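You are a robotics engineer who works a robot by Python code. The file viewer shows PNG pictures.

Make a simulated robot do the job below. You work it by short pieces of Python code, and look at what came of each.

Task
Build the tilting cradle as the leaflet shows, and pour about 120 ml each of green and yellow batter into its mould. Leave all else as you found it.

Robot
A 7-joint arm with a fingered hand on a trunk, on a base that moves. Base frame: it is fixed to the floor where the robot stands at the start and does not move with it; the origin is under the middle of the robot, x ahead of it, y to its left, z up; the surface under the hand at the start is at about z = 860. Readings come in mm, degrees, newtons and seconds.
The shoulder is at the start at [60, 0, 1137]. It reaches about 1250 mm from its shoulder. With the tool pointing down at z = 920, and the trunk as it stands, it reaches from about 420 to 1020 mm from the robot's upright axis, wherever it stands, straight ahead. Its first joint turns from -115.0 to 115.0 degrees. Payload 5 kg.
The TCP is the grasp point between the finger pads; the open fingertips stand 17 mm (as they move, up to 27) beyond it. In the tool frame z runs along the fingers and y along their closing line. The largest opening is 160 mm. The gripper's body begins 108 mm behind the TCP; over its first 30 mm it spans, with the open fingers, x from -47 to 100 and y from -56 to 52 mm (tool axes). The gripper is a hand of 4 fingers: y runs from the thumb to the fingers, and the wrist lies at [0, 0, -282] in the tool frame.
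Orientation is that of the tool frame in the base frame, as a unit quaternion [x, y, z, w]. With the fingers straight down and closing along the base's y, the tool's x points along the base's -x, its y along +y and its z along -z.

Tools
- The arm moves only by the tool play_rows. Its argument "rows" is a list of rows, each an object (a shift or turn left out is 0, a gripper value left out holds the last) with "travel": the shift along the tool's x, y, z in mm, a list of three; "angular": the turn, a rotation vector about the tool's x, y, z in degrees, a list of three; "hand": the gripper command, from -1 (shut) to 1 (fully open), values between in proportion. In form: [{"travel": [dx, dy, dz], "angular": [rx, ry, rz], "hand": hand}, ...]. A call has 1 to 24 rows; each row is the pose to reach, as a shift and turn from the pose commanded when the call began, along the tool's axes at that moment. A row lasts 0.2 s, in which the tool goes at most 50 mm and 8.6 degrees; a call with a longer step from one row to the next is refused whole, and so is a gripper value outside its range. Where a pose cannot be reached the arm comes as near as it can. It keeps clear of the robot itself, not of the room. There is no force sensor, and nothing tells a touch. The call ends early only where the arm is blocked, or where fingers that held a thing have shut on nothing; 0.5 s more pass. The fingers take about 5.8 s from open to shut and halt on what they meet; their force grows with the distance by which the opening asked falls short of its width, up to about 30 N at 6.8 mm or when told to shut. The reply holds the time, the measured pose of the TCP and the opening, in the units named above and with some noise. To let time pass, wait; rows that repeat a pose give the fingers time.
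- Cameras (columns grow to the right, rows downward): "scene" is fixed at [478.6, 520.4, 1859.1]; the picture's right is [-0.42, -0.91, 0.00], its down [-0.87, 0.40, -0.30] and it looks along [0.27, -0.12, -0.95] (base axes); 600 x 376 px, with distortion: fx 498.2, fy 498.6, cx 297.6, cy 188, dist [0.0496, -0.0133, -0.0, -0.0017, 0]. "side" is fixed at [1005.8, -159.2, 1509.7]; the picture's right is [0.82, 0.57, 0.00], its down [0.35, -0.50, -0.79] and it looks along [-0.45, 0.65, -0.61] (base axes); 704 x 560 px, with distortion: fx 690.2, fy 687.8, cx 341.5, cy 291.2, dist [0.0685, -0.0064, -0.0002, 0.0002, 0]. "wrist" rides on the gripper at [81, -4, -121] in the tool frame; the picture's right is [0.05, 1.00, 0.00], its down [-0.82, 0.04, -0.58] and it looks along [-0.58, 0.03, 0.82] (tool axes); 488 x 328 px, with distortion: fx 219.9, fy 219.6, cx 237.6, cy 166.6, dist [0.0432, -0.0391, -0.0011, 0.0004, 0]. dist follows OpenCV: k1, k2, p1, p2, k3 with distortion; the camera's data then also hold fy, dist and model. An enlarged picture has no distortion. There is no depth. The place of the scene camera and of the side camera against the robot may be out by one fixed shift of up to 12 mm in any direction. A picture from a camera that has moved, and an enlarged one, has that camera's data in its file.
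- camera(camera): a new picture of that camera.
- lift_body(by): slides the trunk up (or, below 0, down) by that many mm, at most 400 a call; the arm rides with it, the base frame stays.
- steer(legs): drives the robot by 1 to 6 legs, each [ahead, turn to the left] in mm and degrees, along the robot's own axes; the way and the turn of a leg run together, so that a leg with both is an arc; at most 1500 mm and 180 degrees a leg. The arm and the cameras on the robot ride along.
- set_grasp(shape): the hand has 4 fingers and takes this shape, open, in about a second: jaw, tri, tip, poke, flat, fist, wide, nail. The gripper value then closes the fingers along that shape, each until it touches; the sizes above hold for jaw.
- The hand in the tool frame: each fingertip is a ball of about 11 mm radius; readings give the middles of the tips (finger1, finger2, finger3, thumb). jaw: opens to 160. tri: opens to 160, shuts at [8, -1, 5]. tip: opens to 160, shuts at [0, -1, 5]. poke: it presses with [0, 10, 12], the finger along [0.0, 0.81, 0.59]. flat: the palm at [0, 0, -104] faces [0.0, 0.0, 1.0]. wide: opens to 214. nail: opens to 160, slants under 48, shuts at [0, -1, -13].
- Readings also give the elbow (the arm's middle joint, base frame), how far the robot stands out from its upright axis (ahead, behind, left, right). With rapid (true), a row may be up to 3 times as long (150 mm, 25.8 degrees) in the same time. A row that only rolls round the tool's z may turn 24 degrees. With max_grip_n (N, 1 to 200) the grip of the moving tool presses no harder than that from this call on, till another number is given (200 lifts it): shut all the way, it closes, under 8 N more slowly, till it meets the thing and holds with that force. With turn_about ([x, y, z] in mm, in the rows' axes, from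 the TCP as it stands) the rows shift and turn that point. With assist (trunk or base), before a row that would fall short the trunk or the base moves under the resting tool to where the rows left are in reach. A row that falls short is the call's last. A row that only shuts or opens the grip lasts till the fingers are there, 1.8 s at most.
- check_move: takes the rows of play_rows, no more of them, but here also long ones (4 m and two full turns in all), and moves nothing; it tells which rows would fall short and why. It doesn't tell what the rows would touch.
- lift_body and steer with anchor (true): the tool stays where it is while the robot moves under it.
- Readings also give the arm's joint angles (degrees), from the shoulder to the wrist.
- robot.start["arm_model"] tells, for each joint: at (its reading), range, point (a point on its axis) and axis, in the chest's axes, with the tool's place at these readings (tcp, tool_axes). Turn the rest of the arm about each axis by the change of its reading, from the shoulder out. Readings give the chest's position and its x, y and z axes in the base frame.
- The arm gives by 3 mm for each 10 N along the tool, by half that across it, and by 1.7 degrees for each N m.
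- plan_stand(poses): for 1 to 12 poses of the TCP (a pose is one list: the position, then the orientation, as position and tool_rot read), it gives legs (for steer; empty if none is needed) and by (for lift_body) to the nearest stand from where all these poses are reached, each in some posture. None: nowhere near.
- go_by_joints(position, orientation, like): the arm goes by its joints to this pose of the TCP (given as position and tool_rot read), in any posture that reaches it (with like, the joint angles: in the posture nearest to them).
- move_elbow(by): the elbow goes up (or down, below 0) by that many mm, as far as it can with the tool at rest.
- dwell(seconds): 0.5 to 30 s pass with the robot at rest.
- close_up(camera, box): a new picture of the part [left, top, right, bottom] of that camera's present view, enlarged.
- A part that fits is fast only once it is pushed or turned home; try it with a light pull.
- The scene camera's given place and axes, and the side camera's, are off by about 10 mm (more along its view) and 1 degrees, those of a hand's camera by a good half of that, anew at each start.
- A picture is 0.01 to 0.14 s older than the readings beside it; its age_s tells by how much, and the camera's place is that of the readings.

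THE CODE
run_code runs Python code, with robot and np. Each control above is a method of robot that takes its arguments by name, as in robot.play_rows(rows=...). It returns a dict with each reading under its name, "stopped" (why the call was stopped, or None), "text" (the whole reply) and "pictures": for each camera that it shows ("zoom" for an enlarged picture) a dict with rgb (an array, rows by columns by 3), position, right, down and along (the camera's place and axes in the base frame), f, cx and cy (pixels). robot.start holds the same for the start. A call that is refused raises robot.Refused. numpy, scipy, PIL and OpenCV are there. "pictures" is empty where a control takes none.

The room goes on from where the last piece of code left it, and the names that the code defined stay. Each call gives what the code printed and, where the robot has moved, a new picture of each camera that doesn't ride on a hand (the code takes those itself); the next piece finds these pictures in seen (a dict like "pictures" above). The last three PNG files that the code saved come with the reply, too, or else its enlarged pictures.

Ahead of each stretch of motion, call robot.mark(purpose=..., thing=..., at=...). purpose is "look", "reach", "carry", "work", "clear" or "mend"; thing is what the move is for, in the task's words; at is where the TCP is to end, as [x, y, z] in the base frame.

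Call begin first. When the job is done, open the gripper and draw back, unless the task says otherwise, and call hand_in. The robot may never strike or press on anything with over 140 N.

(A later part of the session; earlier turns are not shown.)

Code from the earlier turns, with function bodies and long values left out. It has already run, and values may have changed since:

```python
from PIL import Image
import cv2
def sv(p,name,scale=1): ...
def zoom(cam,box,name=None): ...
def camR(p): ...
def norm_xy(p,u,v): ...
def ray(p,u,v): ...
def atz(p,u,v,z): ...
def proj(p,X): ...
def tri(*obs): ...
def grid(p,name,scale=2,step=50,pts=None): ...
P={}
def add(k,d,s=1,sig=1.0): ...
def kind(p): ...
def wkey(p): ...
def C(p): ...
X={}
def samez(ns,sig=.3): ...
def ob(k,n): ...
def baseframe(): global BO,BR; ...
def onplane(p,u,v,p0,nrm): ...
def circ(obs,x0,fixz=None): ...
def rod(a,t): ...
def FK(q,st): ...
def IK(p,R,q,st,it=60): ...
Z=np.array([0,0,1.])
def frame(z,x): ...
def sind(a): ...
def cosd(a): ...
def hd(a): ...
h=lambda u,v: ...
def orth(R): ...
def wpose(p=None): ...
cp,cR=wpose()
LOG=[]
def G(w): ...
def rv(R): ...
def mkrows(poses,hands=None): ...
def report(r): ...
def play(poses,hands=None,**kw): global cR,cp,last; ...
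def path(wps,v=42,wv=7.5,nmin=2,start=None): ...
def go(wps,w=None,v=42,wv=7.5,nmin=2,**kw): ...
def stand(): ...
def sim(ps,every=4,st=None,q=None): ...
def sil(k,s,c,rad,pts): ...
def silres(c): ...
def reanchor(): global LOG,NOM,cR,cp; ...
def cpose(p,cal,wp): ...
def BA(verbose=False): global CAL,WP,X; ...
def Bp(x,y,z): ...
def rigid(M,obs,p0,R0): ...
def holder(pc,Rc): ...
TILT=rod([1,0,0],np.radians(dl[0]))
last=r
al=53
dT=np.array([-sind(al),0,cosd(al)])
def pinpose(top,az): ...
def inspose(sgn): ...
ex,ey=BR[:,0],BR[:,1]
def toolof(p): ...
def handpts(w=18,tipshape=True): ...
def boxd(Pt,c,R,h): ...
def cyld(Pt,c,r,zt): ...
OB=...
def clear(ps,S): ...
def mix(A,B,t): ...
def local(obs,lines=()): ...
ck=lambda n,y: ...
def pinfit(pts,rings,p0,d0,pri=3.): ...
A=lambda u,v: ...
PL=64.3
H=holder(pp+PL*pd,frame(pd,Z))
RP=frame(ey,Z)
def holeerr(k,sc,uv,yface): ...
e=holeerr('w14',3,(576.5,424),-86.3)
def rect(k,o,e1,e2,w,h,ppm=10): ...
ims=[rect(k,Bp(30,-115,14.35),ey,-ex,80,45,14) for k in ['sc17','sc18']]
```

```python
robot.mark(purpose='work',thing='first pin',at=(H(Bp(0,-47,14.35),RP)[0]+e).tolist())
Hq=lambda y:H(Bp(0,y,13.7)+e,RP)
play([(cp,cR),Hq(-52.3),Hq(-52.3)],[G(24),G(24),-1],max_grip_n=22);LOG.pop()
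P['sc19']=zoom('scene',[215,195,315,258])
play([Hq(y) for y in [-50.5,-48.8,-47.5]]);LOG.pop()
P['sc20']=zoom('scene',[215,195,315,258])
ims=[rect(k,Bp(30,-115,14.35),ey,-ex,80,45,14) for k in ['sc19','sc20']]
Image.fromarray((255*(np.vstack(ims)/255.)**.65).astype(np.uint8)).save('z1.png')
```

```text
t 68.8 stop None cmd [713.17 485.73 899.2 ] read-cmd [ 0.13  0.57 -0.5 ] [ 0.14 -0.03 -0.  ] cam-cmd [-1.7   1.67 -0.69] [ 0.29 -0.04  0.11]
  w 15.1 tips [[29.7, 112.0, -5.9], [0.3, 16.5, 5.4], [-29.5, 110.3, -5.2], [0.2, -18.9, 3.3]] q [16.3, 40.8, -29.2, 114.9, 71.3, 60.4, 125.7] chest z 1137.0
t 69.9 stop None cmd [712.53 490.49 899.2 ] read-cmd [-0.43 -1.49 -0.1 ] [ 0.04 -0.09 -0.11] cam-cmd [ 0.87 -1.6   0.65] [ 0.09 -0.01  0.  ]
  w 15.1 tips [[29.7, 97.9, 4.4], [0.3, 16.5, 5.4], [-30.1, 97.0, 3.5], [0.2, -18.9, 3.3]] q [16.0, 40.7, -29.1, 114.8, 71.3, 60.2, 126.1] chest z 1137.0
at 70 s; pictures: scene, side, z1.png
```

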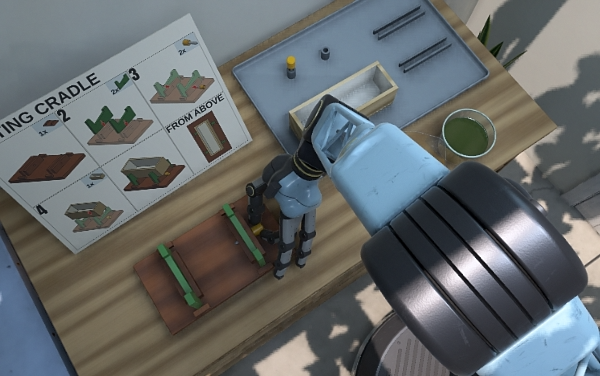

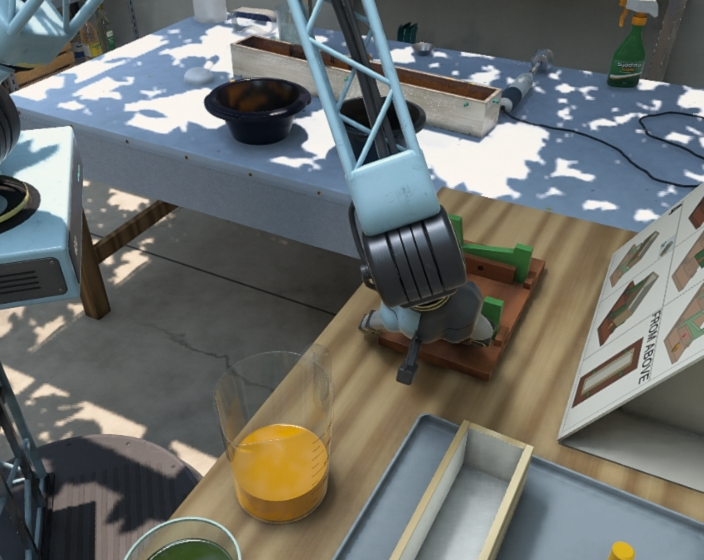

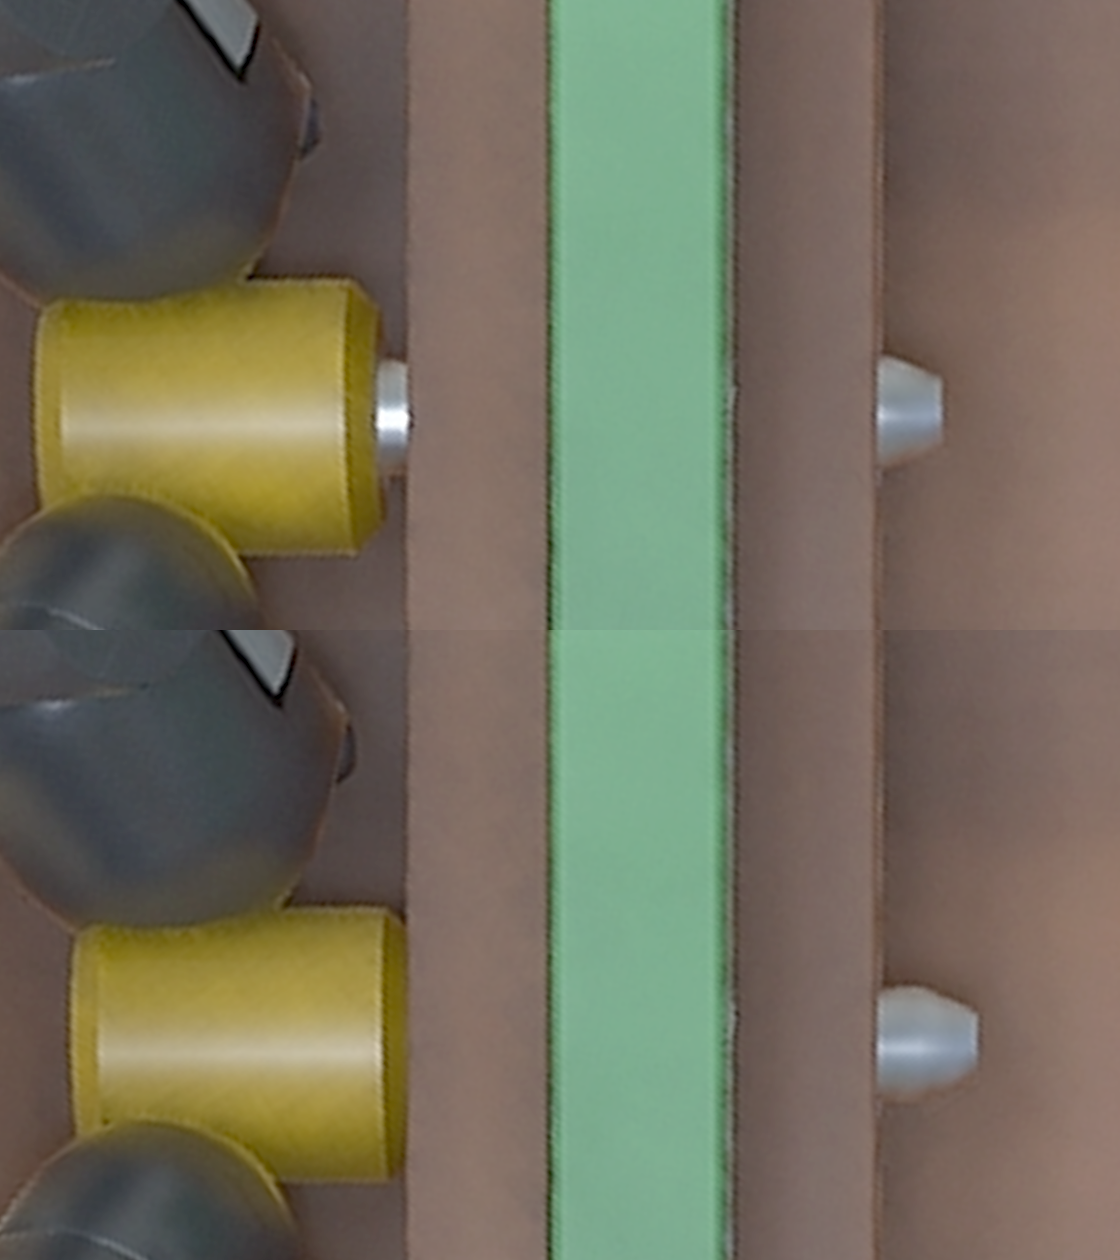

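```python
def pinpose(top,az):
    R=frame(sind(al)*hd(az)-cosd(al)*Z,Z)@TILT
    return top-7.3*Z-1.5*hd(az)-R@np.array([0,-1.5,5]),R
gL,RgL=pinpose(X['pinL'],2);gL=gL-np.array([-.9,.3,-1.6]);print(gL)
p0=cp.copy();R0_=cR.copy()
ps=path([(p0-6*ey+45*Z,R0_),([810,440,1025],mix(R0_,RgL,.2)),(gL+[-55,25,85],mix(R0_,RgL,.9)),(gL+[-20,0,28],RgL),(gL+[-8,0,10],RgL)])
clear(ps,handpts(38));print(len(ps),robot.check_move(rows=mkrows(ps[:24]))['text'])
robot.mark(purpose='clear',thing='first pin',at=(p0-6*ey+45*Z).tolist())
play([(cp,cR)],[G(36)]);LOG.pop()
P['sc21']=zoom('scene',[215,195,315,258])
Image.fromarray((255*(rect('sc21',Bp(40,-125,14.35),ey,-ex,90,80,12)/255.)**.65).astype(np.uint8)).save('z1.png')
```

```text
[1000.91  280.31  925.19]
   jug (52, 19, [0.0, 0.0, -282.0])
   handle (60, 1, [88.0, -4.0, -128.0])
   mould (8, 19, [-30.0, 69.0, -64.0])
   leaf (52, 10, [0.0, -32.0, 4.0])
   table (30, 0, [30.0, 120.0, -4.0])
   pinL (7, 19, [0.0, -32.0, 4.0])
   ch1 (11, 0, [0.0, -32.0, 4.0])
20 every row is in reach
fingertips at the last pose, as now bent (base frame): [[1013.0, 183.0, 959.0], [996.0, 264.0, 932.0], [977.0, 184.0, 911.0], [995.0, 299.0, 932.0]]
t 71.6 stop None cmd [712.53 490.49 899.2 ] read-cmd [-0.33  0.21  0.3 ] [ 0.3  -0.12 -0.21] cam-cmd [ 0.    1.49 -0.33] [ 0.29 -0.07  0.14]
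  w 38.0 tips [[30.3, 123.6, -13.6], [-0.2, 29.4, 5.7], [-29.7, 123.8, -14.2], [-0.5, -31.7, 4.0]] q [16.0, 40.8, -29.0, 114.8, 71.4, 60.2, 126.0] chest z 1137.0
at 72 s; pictures: scene, side, z1.png
```

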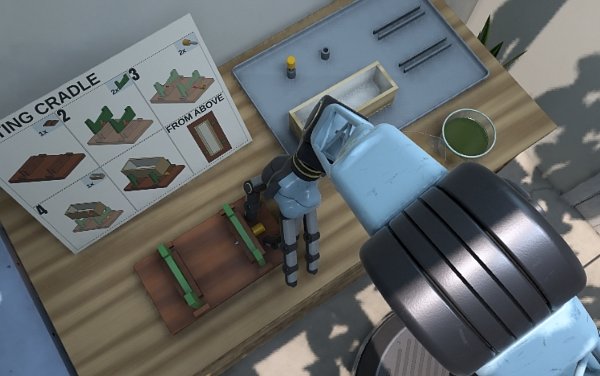

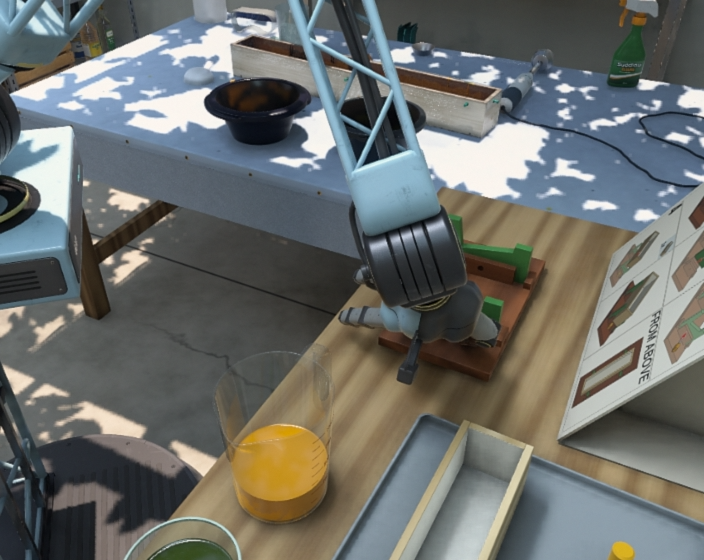

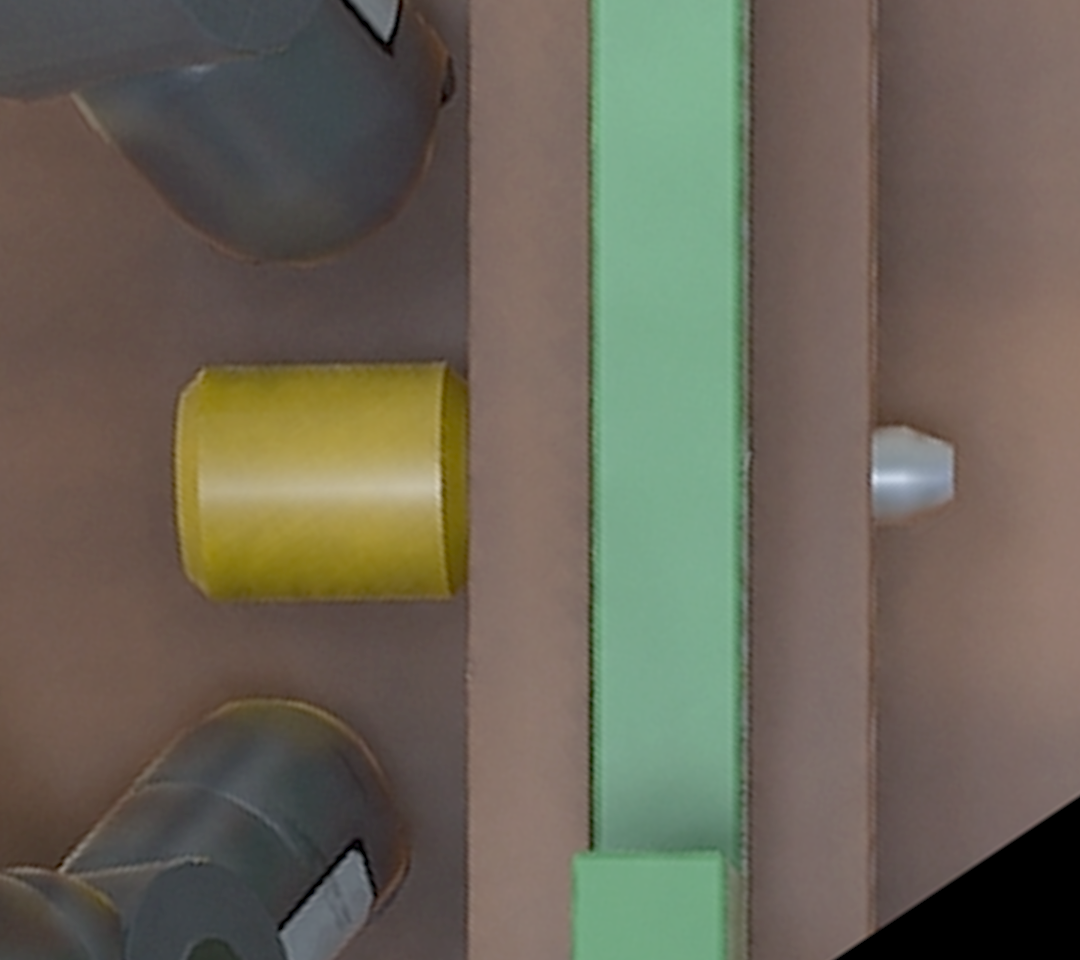

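```python
gL,RgL=pinpose(X['pinL'],5);gL=gL-np.array([-.5,.3,-1.6]);print(gL)
ps=path([(p0-6*ey+45*Z,R0_),([810,440,1025],mix(R0_,RgL,.2)),(gL+[-40,20,85],mix(R0_,RgL,.9)),(gL+[-6,0,40],RgL),(gL+[-1,0,12],RgL)])
clear(ps+[(gL,RgL)],handpts(38))
robot.mark(purpose='reach',thing='second pin',at=gL.tolist())
play(ps)
P['w22']=zoom('wrist',[175,110,300,194]);grid(P['w22'],'z1',2,pts=proj(C('w22'),[X['pinL'],X['sokL']]))
P['sc22']=zoom('scene',[245,25,345,88]);grid(P['sc22'],'z2',2,pts=proj(C('sc22'),[X['pinL'],cp+cR@[0,29.4,5.8],cp+cR@[0,-31.7,4]]))
P['sc22b']=zoom('scene',[130,238,240,323]);grid(P['sc22b'],'z3',2,pts=proj(C('sc22b'),[X[n] for n in ['w4n','w4f','t5n','t5f']]))
```

```text
[1000.59  280.02  925.19]
   jug (43, 20, [0.0, 0.0, -282.0])
   handle (60, 1, [88.0, -4.0, -128.0])
   mould (-1, 20, [-55.0, 0.0, -125.0])
   leaf (50, 10, [0.0, -32.0, 4.0])
   table (31, 0, [30.0, 120.0, -4.0])
   pinL (5, 20, [0.0, -32.0, 4.0])
   ch1 (11, 0, [0.0, -32.0, 4.0])
t 76.4 stop None cmd [999.59 280.02 937.19] read-cmd [ 0.61  1.28 -0.49] [ 0.11 -0.06  0.  ] cam-cmd [-0.58  1.27 -0.73] [ 0.04  0.03 -0.05]
  w 34.4 tips [[30.1, 124.6, -14.6], [0.0, 29.1, 7.7], [-30.1, 124.3, -15.0], [0.8, -31.0, 5.0]] q [50.0, 40.0, 7.1, 112.2, 14.5, -25.9, 74.0] chest z 1135.2
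at 76 s; pictures: scene, side, z1.png, z2.png, z3.png
```

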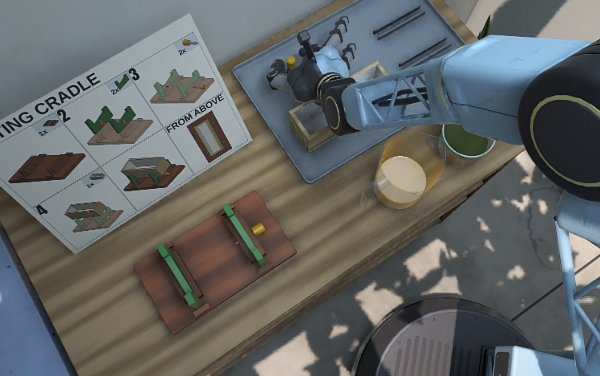

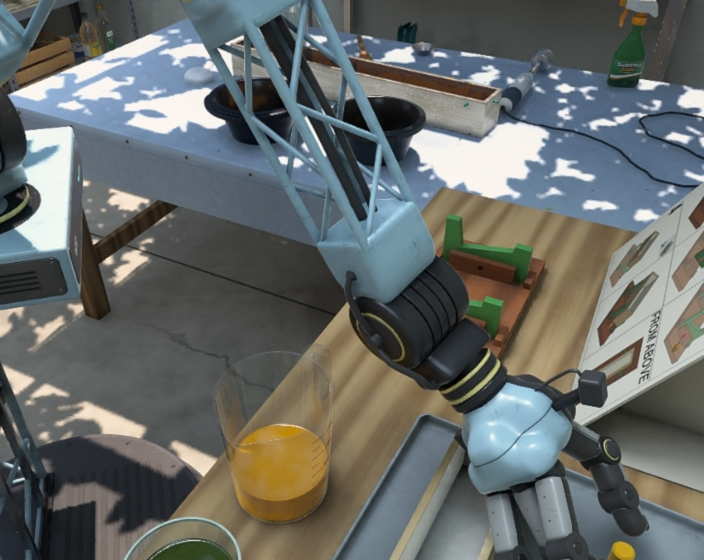

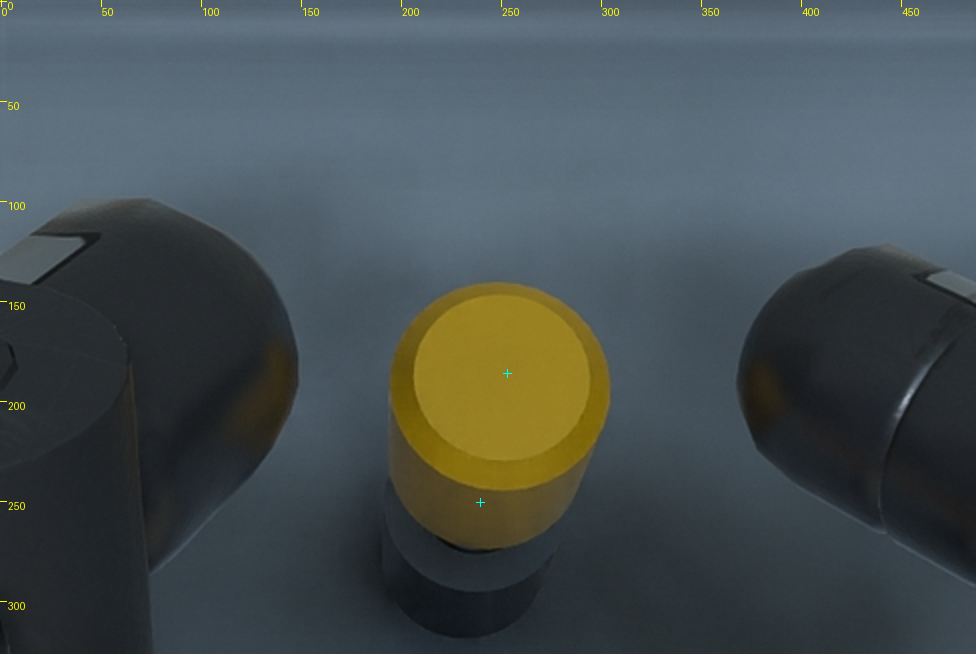

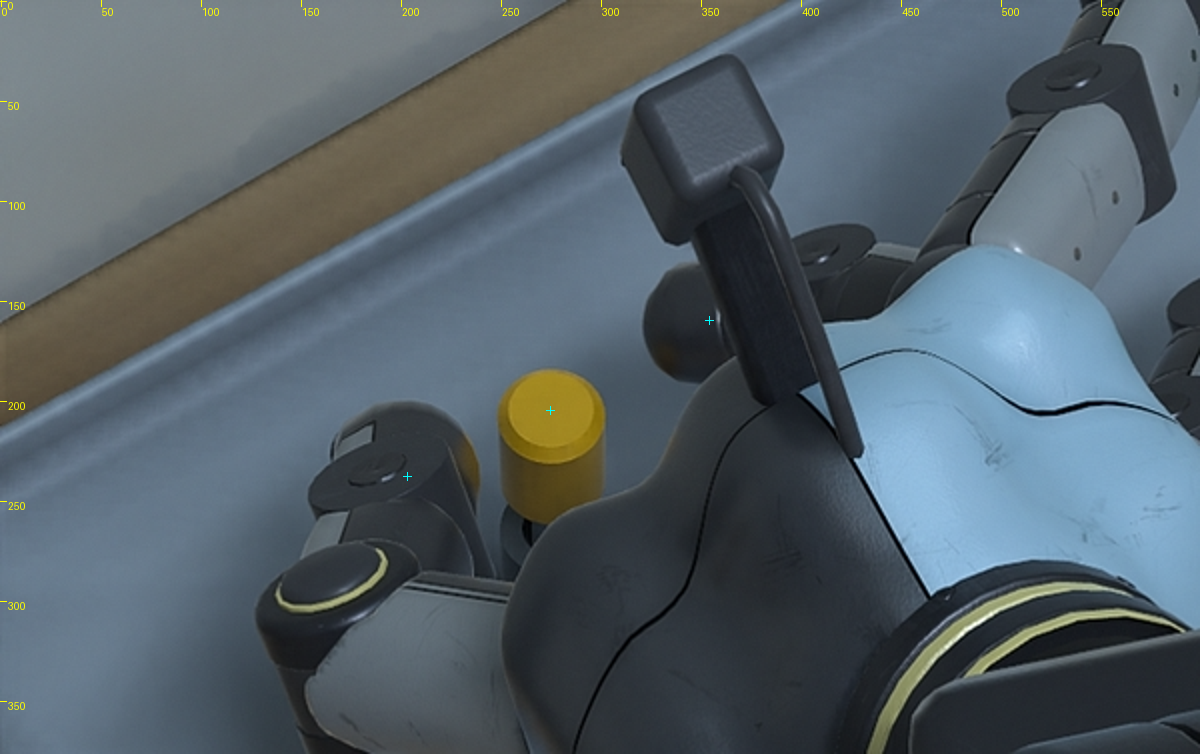

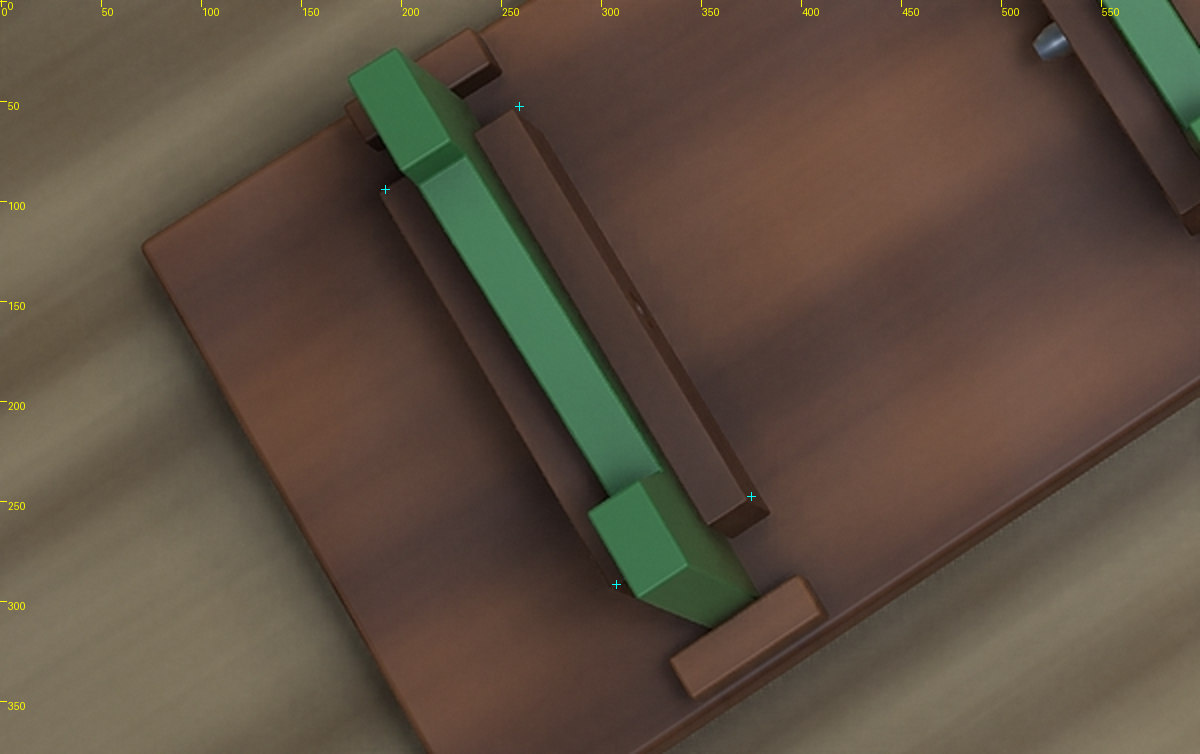

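```python
BO=BO+.9*ey
i=np.argmin([np.linalg.norm(l[0]-[709.15,665.26,924.35]) for l in LOG]);p_,R_=LOG[i][:2]
for yy in (0,-20):
  for k,uv in [('sd5',(626,41)),('sd0',(563,164))]: print(yy,(onplane(C(k),*uv,p_+R_[:,1]*yy,R_[:,1])-p_)@R_)
tp,tR=toolof('w22');top=atz(C('w22'),501.5/2-.25,378/2-.25,X['pinL'][2]);print(top,tp-cp)
g,_=pinpose(top,5);gL=g-(tp-cp);print(gL)
R2=inspose(1);pre2=Bp(0,86.4+59+9,14.3+6+9)
ps2=path([(gL+[0,0,45],RgL),(gL+[-25,25,105],mix(RgL,R2,.05)),([790,500,1040],mix(RgL,R2,.45)),([690,715,1010],mix(RgL,R2,.92)),(pre2+[0,0,45],R2),(pre2,R2)],start=(gL,RgL),v=45)
clear(ps2[1:],np.r_[handpts(),[np.r_[dT*54+[0,0,5],5]]]);print(len(ps2),robot.check_move(rows=mkrows(ps2[-24:]))['text']);q=sim(ps2)
```

```text
0 [ -63.62    0.   -120.32]
0 [ -61.69   -0.   -156.91]
-20 [ -66.4   -20.   -132.39]
-20 [ -64.51  -20.   -168.1 ]
[1005.02  282.51  927.84] [-0.58  1.27 -0.73]
[1000.18  279.5   924.33]
   mould (44, 4, [-43.0, 0.0, 37.0])
   leaf (41, 20, [30.0, 120.0, -4.0])
   table (22, 20, [30.0, 120.0, -4.0])
   pinL (-11, 0, [-43.0, 0.0, 37.0])
   ch1 (42, 11, [-43.0, 0.0, 37.0])
   ch2 (16, 18, [-43.0, 0.0, 37.0])
22 every row is in reach
fingertips at the last pose, as now bent (base frame): [[794.0, 801.0, 906.0], [707.0, 749.0, 903.0], [802.0, 753.0, 942.0], [647.0, 740.0, 902.0]]
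0 [1000.  279.  942.] [ 49.  39.   6. 112.  13. -25.  76.] 0.0
4 [ 940.  338. 1034.] [ 28.  27. -13. 114.  23.  -4.  62.] 0.0
8 [ 821.  459. 1040.] [ -8.  26. -38. 115.   0.  19.  76.] 0.0
12 [ 749.  575. 1037.] [  3.  28.  -8. 102. -24.  48.  84.] 0.0
16 [ 703.  684. 1020.] [  0.  41.   1.  82. -26.  74.  69.] 0.0
20 [677. 748. 922.] [ -5.  57.   1.  67. -26.  84.  57.] 0.0
21 [677. 748. 907.] [ -5.  58.   1.  67. -26.  83.  58.] 0.0
at 76 s; pictures: scene, side
```

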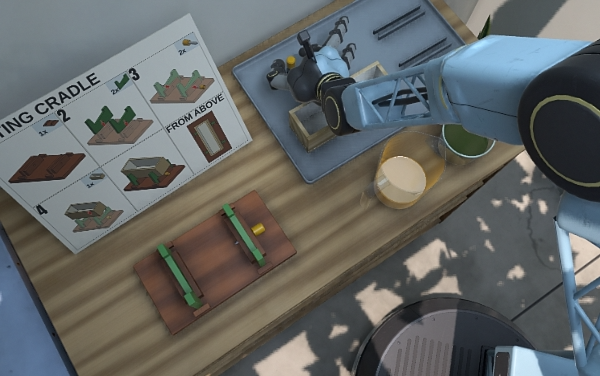

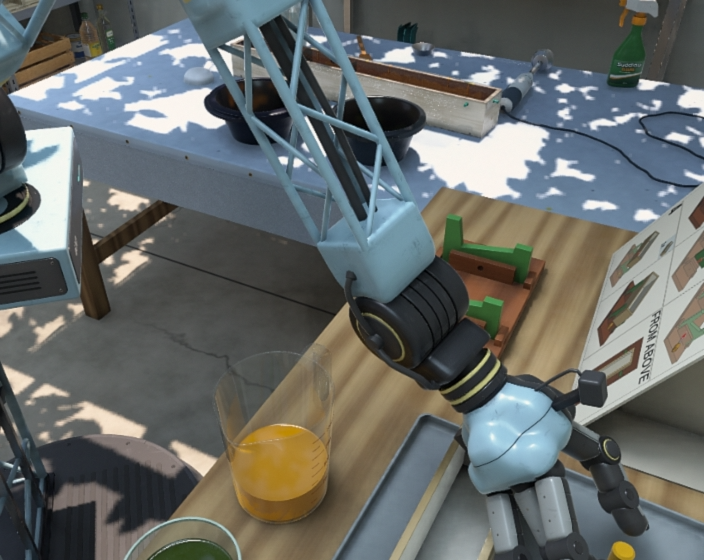

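```python
ps=path([(gL,RgL)],v=9)
play(ps+[ps[-1]],[G(28)]*len(ps)+[-1],max_grip_n=22)
assert 12<last['gripper_width']<21
del OB['pinL']
robot.mark(purpose='carry',thing='second pin',at=pre2.tolist())
play([(gL+[0,0,z],RgL) for z in (6,20,40)]+ps2[1:])
P['w23']=robot.camera(camera='wrist')['pictures']['wrist'];grid(P['w23'],'z1',2)
P['w23a']=zoom('wrist',[175,125,310,216]);grid(P['w23a'],'z2',3,pts=proj(C('w23a'),[Bp(0,86.3,14.3),ck('V2',70)]))
P['sc23']=zoom('scene',[110,262,210,325]);grid(P['sc23'],'z3',2)
```

```text
t 78.7 stop None cmd [1000.18  279.5   924.33] read-cmd [-1.68  0.3  -1.53] [ 0.16  0.1  -0.1 ] cam-cmd [-1.11  0.98  0.34] [ 0.17  0.13 -0.08]
  w 14.8 tips [[29.3, 110.7, -4.0], [0.3, 17.4, 6.0], [-30.5, 110.5, -2.6], [0.2, -17.8, 3.5]] q [50.4, 41.3, 7.4, 112.1, 13.9, -27.0, 74.3] chest z 1135.2
t 84.4 stop None cmd [677.46 748.09 907.13] read-cmd [1.84 0.51 3.47] [ 0.12 -0.09 -0.23] cam-cmd [1.12 1.86 2.45] [ 0.09 -0.05 -0.23]
  w 14.8 tips [[29.8, 94.0, 4.9], [0.3, 17.4, 6.0], [-29.7, 94.3, 3.6], [0.2, -17.8, 3.5]] q [-16.7, 60.2, -21.5, 66.5, -9.1, 80.5, 47.3] chest z 1137.1
at 84 s; pictures: scene, side, z1.png, z2.png, z3.png
```

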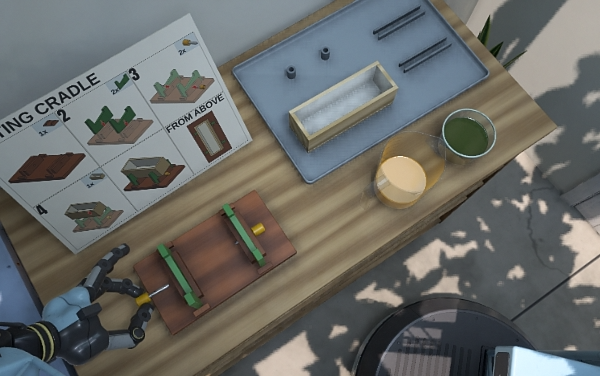

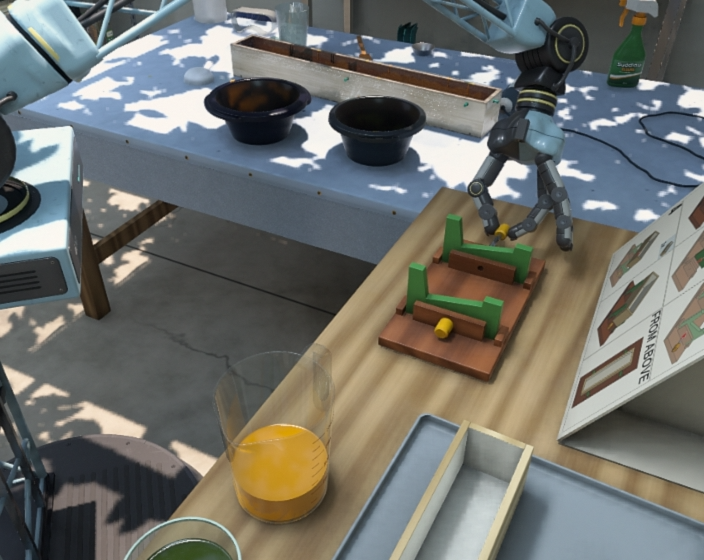

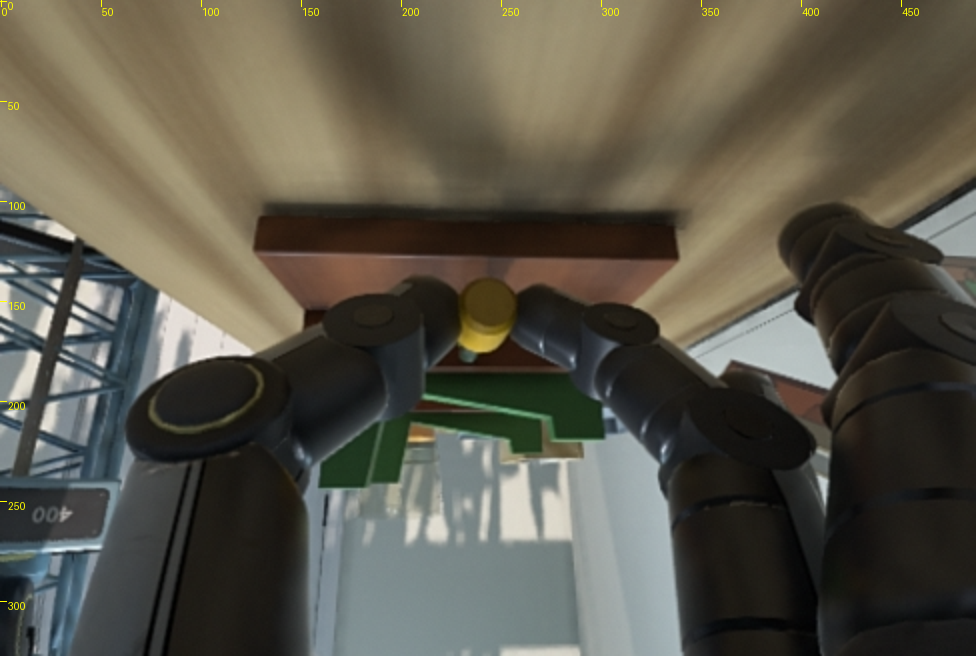

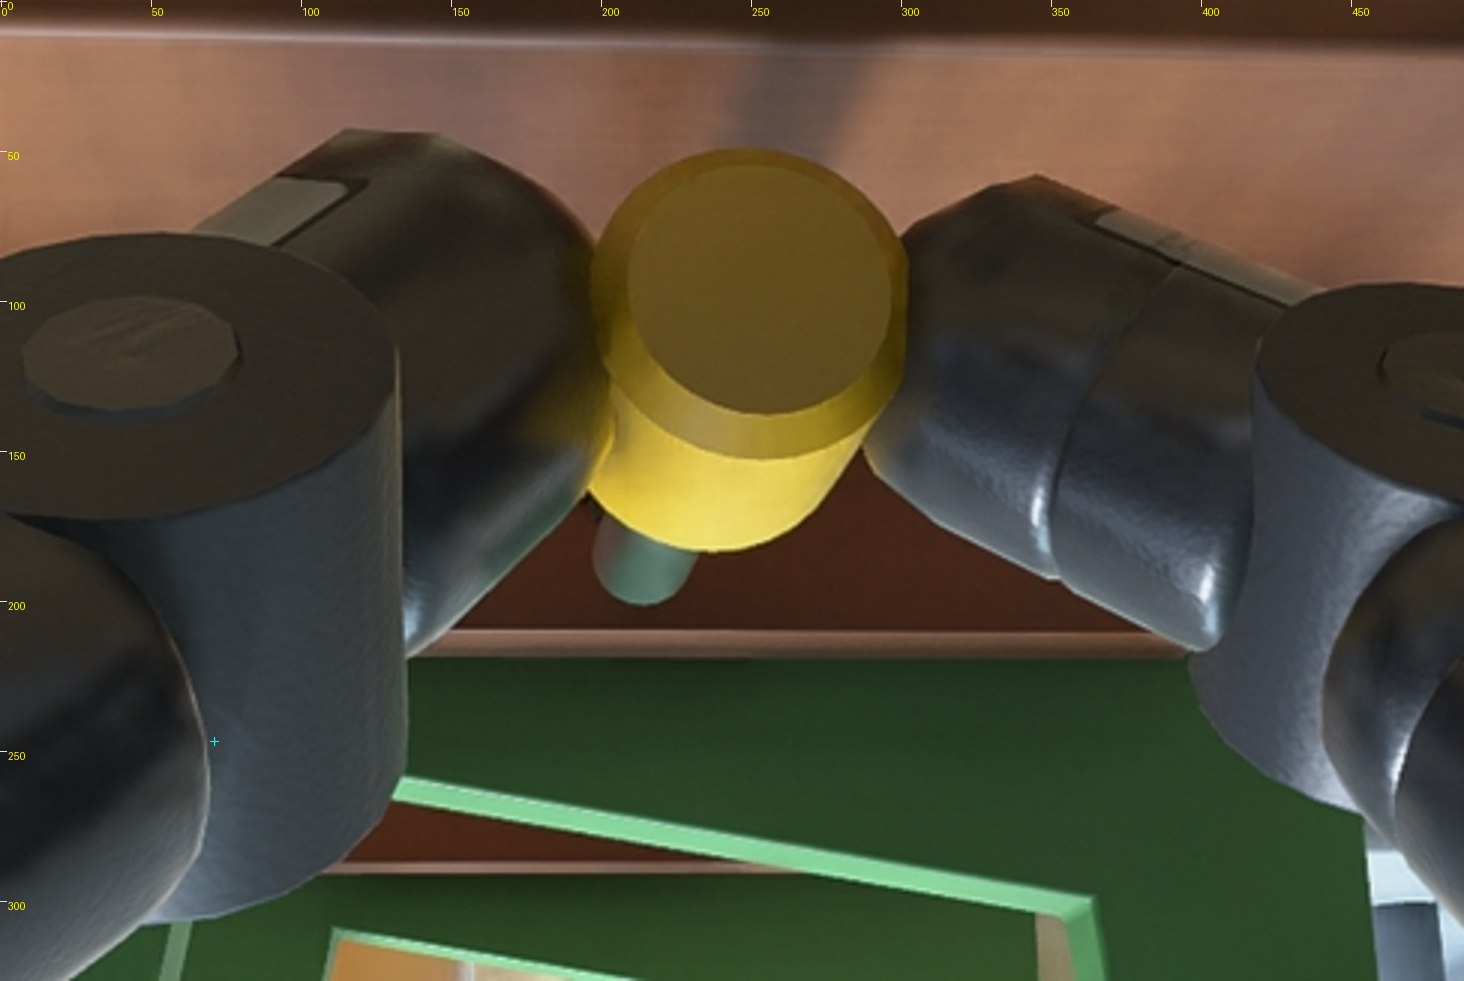

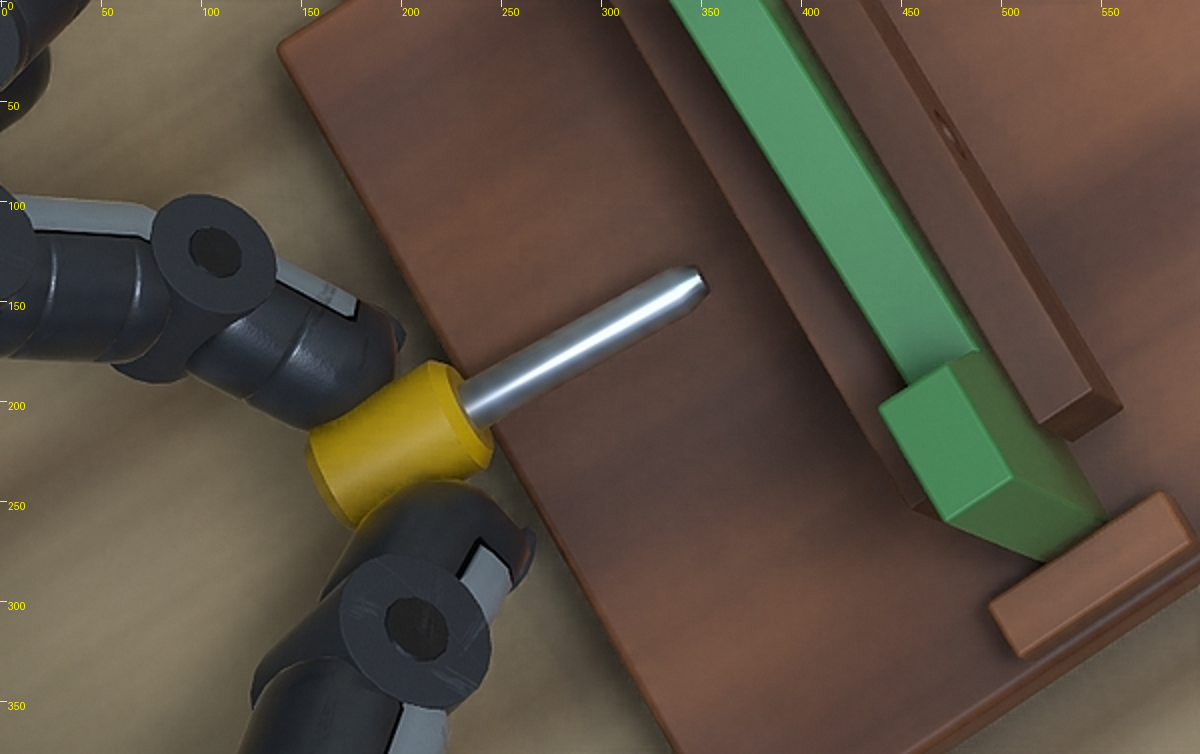

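```python
P['sd23']=zoom('side',[440,195,558,289]);grid(P['sd23'],'z1',2)
P['w23c']=zoom('wrist',[120,100,350,254]);grid(P['w23c'],'z2',3,pts=proj(C('w23c'),[Bp(x,139.5,0) for x in(-76.4,76.4)]+[ck(n,70) for n in ['T2','T3','S2','S3']]))
```

```text
at 84 s; pictures: z1.png, z2.png
```

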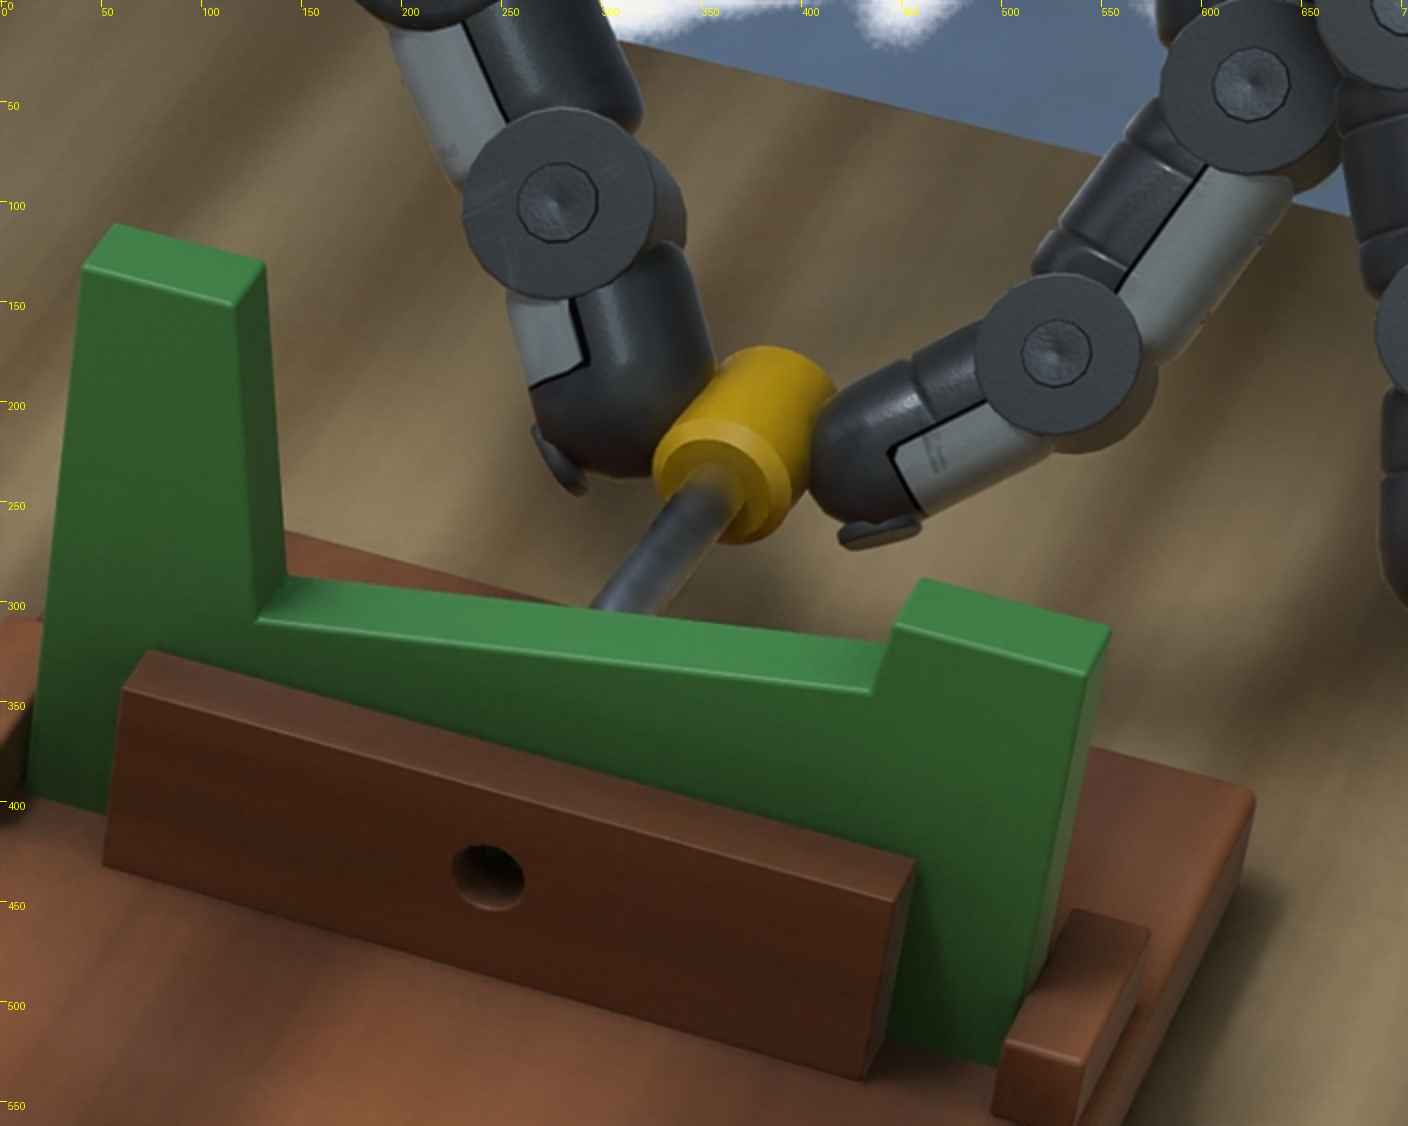

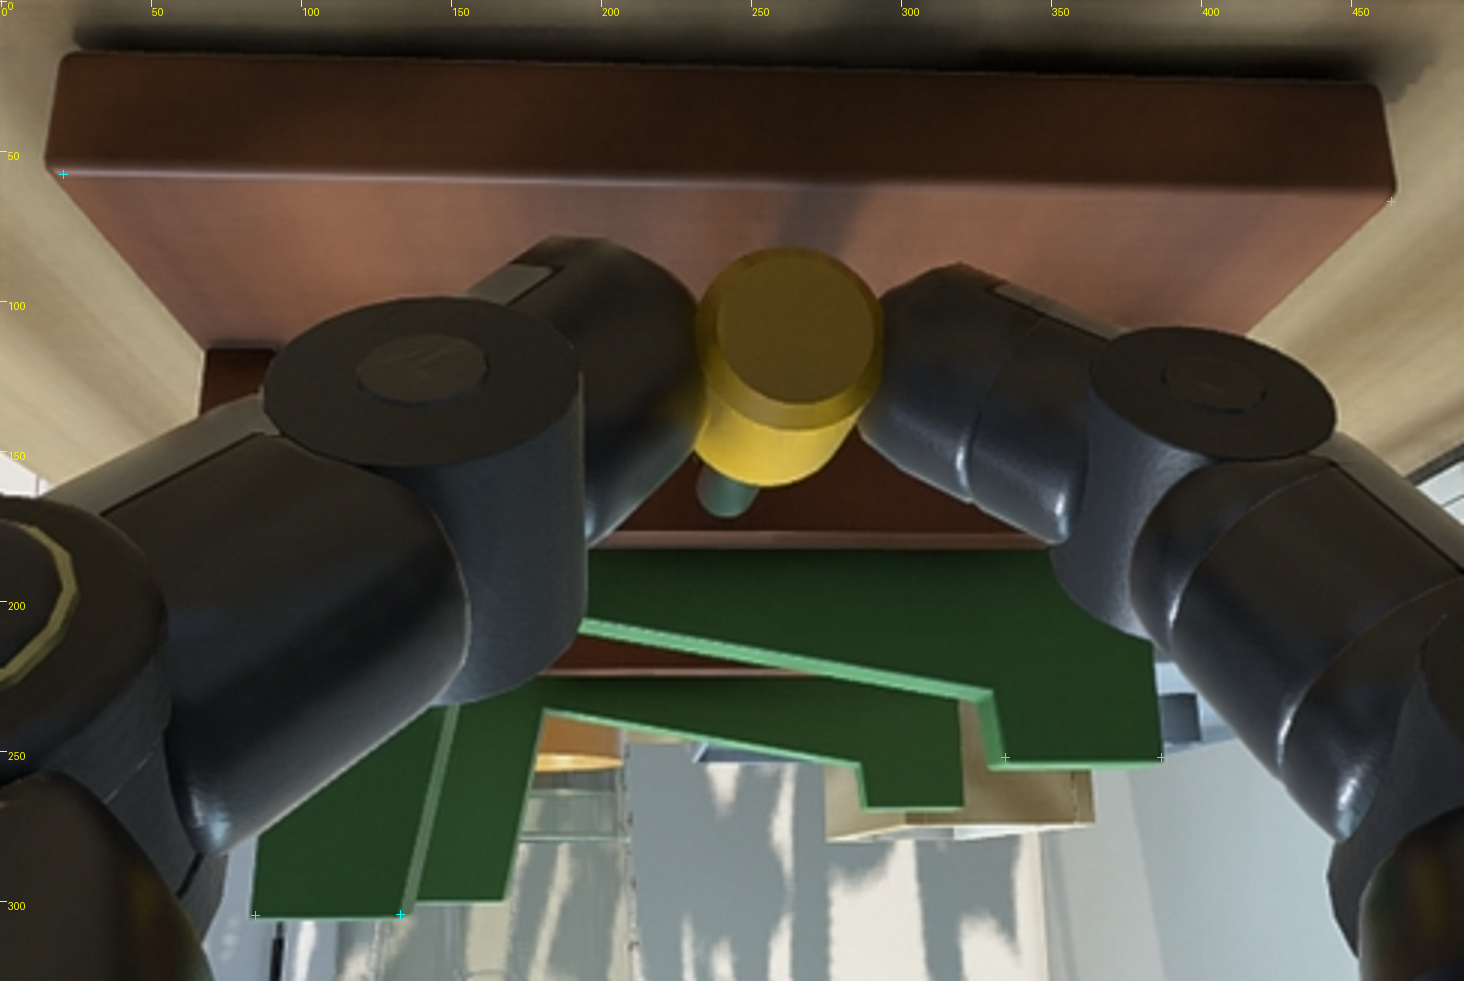

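```python
local([('w23c',3,[(ck('T2',70),(251,917),.5),(ck('T3',70),(400,917),.5),(ck('S2',70),(1164,762),.5),(ck('S3',70),(1005,762),.5),(ck('V2',-70),(545,708),.5),(ck('S2',-70),(964,806),.5),
(Bp(-76.4,139.5,0),(44,168),.5),(Bp(76.4,139.5,0),(1398,196),.5)])],[('w23a',3,Bp(0,86.3,27.5),ex,(500,629)),('w23a',3,Bp(0,86.3,27.5),ex,(1100,632))])
rg=[('w23a',3,[(628,285),(891,295),(755,165),(765,415)],0,7.45),('w23a',3,[(590,290),(910,310),(762,461),(745,148)],1.9,9.4),('w23a',3,[(715,552),(620,520),(810,508)],22.3,9.3),('w23a',3,[(593,556),(644,605),(684,586)],59.9,4)]
pp,pd=pinfit([('sc23',2,(702,279),PL),('sc23',2,(474,411),24.2),('sd23',2,(714,489),24.2)],rg,cp+6*ey-4*Z,-ey)
print('rear',(pp-Bp(0,0,0))@BR,'tip',(pp+PL*pd-Bp(0,0,0))@BR,'dir',np.degrees(pd@BR))
tp,tR=toolof('w23a');pinT=((pp-tp)@tR,pd@tR);print(tp-cp,pinT)
H=holder(pp+PL*pd,frame(pd,Z));RP=frame(-ey,Z)
for y in (89,46.2):
    p,R=H(Bp(0,y,14.35),RP);print(p,[(R@t+p+(tp-cp)-Bp(0,0,0))@BR for t in ([.3,17.4,6],[.2,-17.8,3.7],[29.8,94,4.9])]);clear([(p,R)],handpts())
```

```text
local [ 0.41 -0.46  1.97 -0.15 -0.06 -0.01] [-0.59  0.71 -1.4   0.21 -0.28 -0.82  0.39 -0.59 -0.68  0.35  0.79  0.17  1.98  0.84 -0.13  0.69 -0.44 -0.34]
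pin res [ 0.45  0.02  0.1  -0.18  0.66  0.1  -0.41 -0.15 -0.01 -0.24  0.14 -0.06  0.   -0.24 -0.31  0.11 -0.12  0.13 -0.06 -0.01 -0.12  0.02  0.15]
rear [  3.33 160.23  25.79] tip [-0.69 96.06 24.88] dir [ -3.58 -57.18  -0.81]
[1.76 0.1  1.74] (array([7.93, 1.51, 0.66]), array([-0.79, -0.09,  0.61]))
[675.46 740.69 895.78] [array([ 16.61, 145.37,  15.41]), array([-18.61, 143.47,  15.99]), array([ 91.27, 176.31,   1.01])]
   leaf (41, 0, [30.0, 120.0, -4.0])
   table (10, 0, [30.0, 120.0, -4.0])
   ch2 (52, 0, [0.0, -22.0, 4.0])
[681.16 698.27 895.78] [array([ 16.61, 102.57,  15.41]), array([-18.61, 100.67,  15.99]), array([ 91.27, 133.51,   1.01])]
   leaf (42, 0, [30.0, 120.0, -4.0])
   table (10, 0, [30.0, 120.0, -4.0])
   ch2 (9, 0, [0.0, -22.0, 4.0])
at 84 s; pictures: none, as the robot has not moved
```

```python
robot.mark(purpose='carry',thing='second pin',at=H(Bp(0,89.5,14.35),RP)[0].tolist())
play([H(Bp(0,y,z),RP) for y,z in [(95.5,21),(94,17),(92,15),(89.5,14.6)]])
P['w24']=zoom('wrist',[180,130,315,221]);grid(P['w24'],'z1',3)
P['sc24']=zoom('scene',[110,262,210,325]);grid(P['sc24'],'z2',2,pts=proj(C('sc24'),[Bp(0,89.5,14.35),Bp(0,89.5+PL,14.35)]))
```

```text
t 85.5 stop None cmd [675.4  741.18 896.03] read-cmd [-0.3   1.32  1.37] [0.06 0.   0.01] cam-cmd [-0.21  2.38  1.02] [-0.03  0.02  0.08]
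  w 14.9 tips [[29.8, 94.0, 4.9], [0.0, 17.1, 6.1], [-29.7, 94.3, 3.6], [0.2, -17.8, 3.5]] q [-17.8, 59.7, -21.5, 69.7, -10.9, 77.1, 45.7] chest z 1137.1
at 86 s; pictures: scene, side, z1.png, z2.png
```

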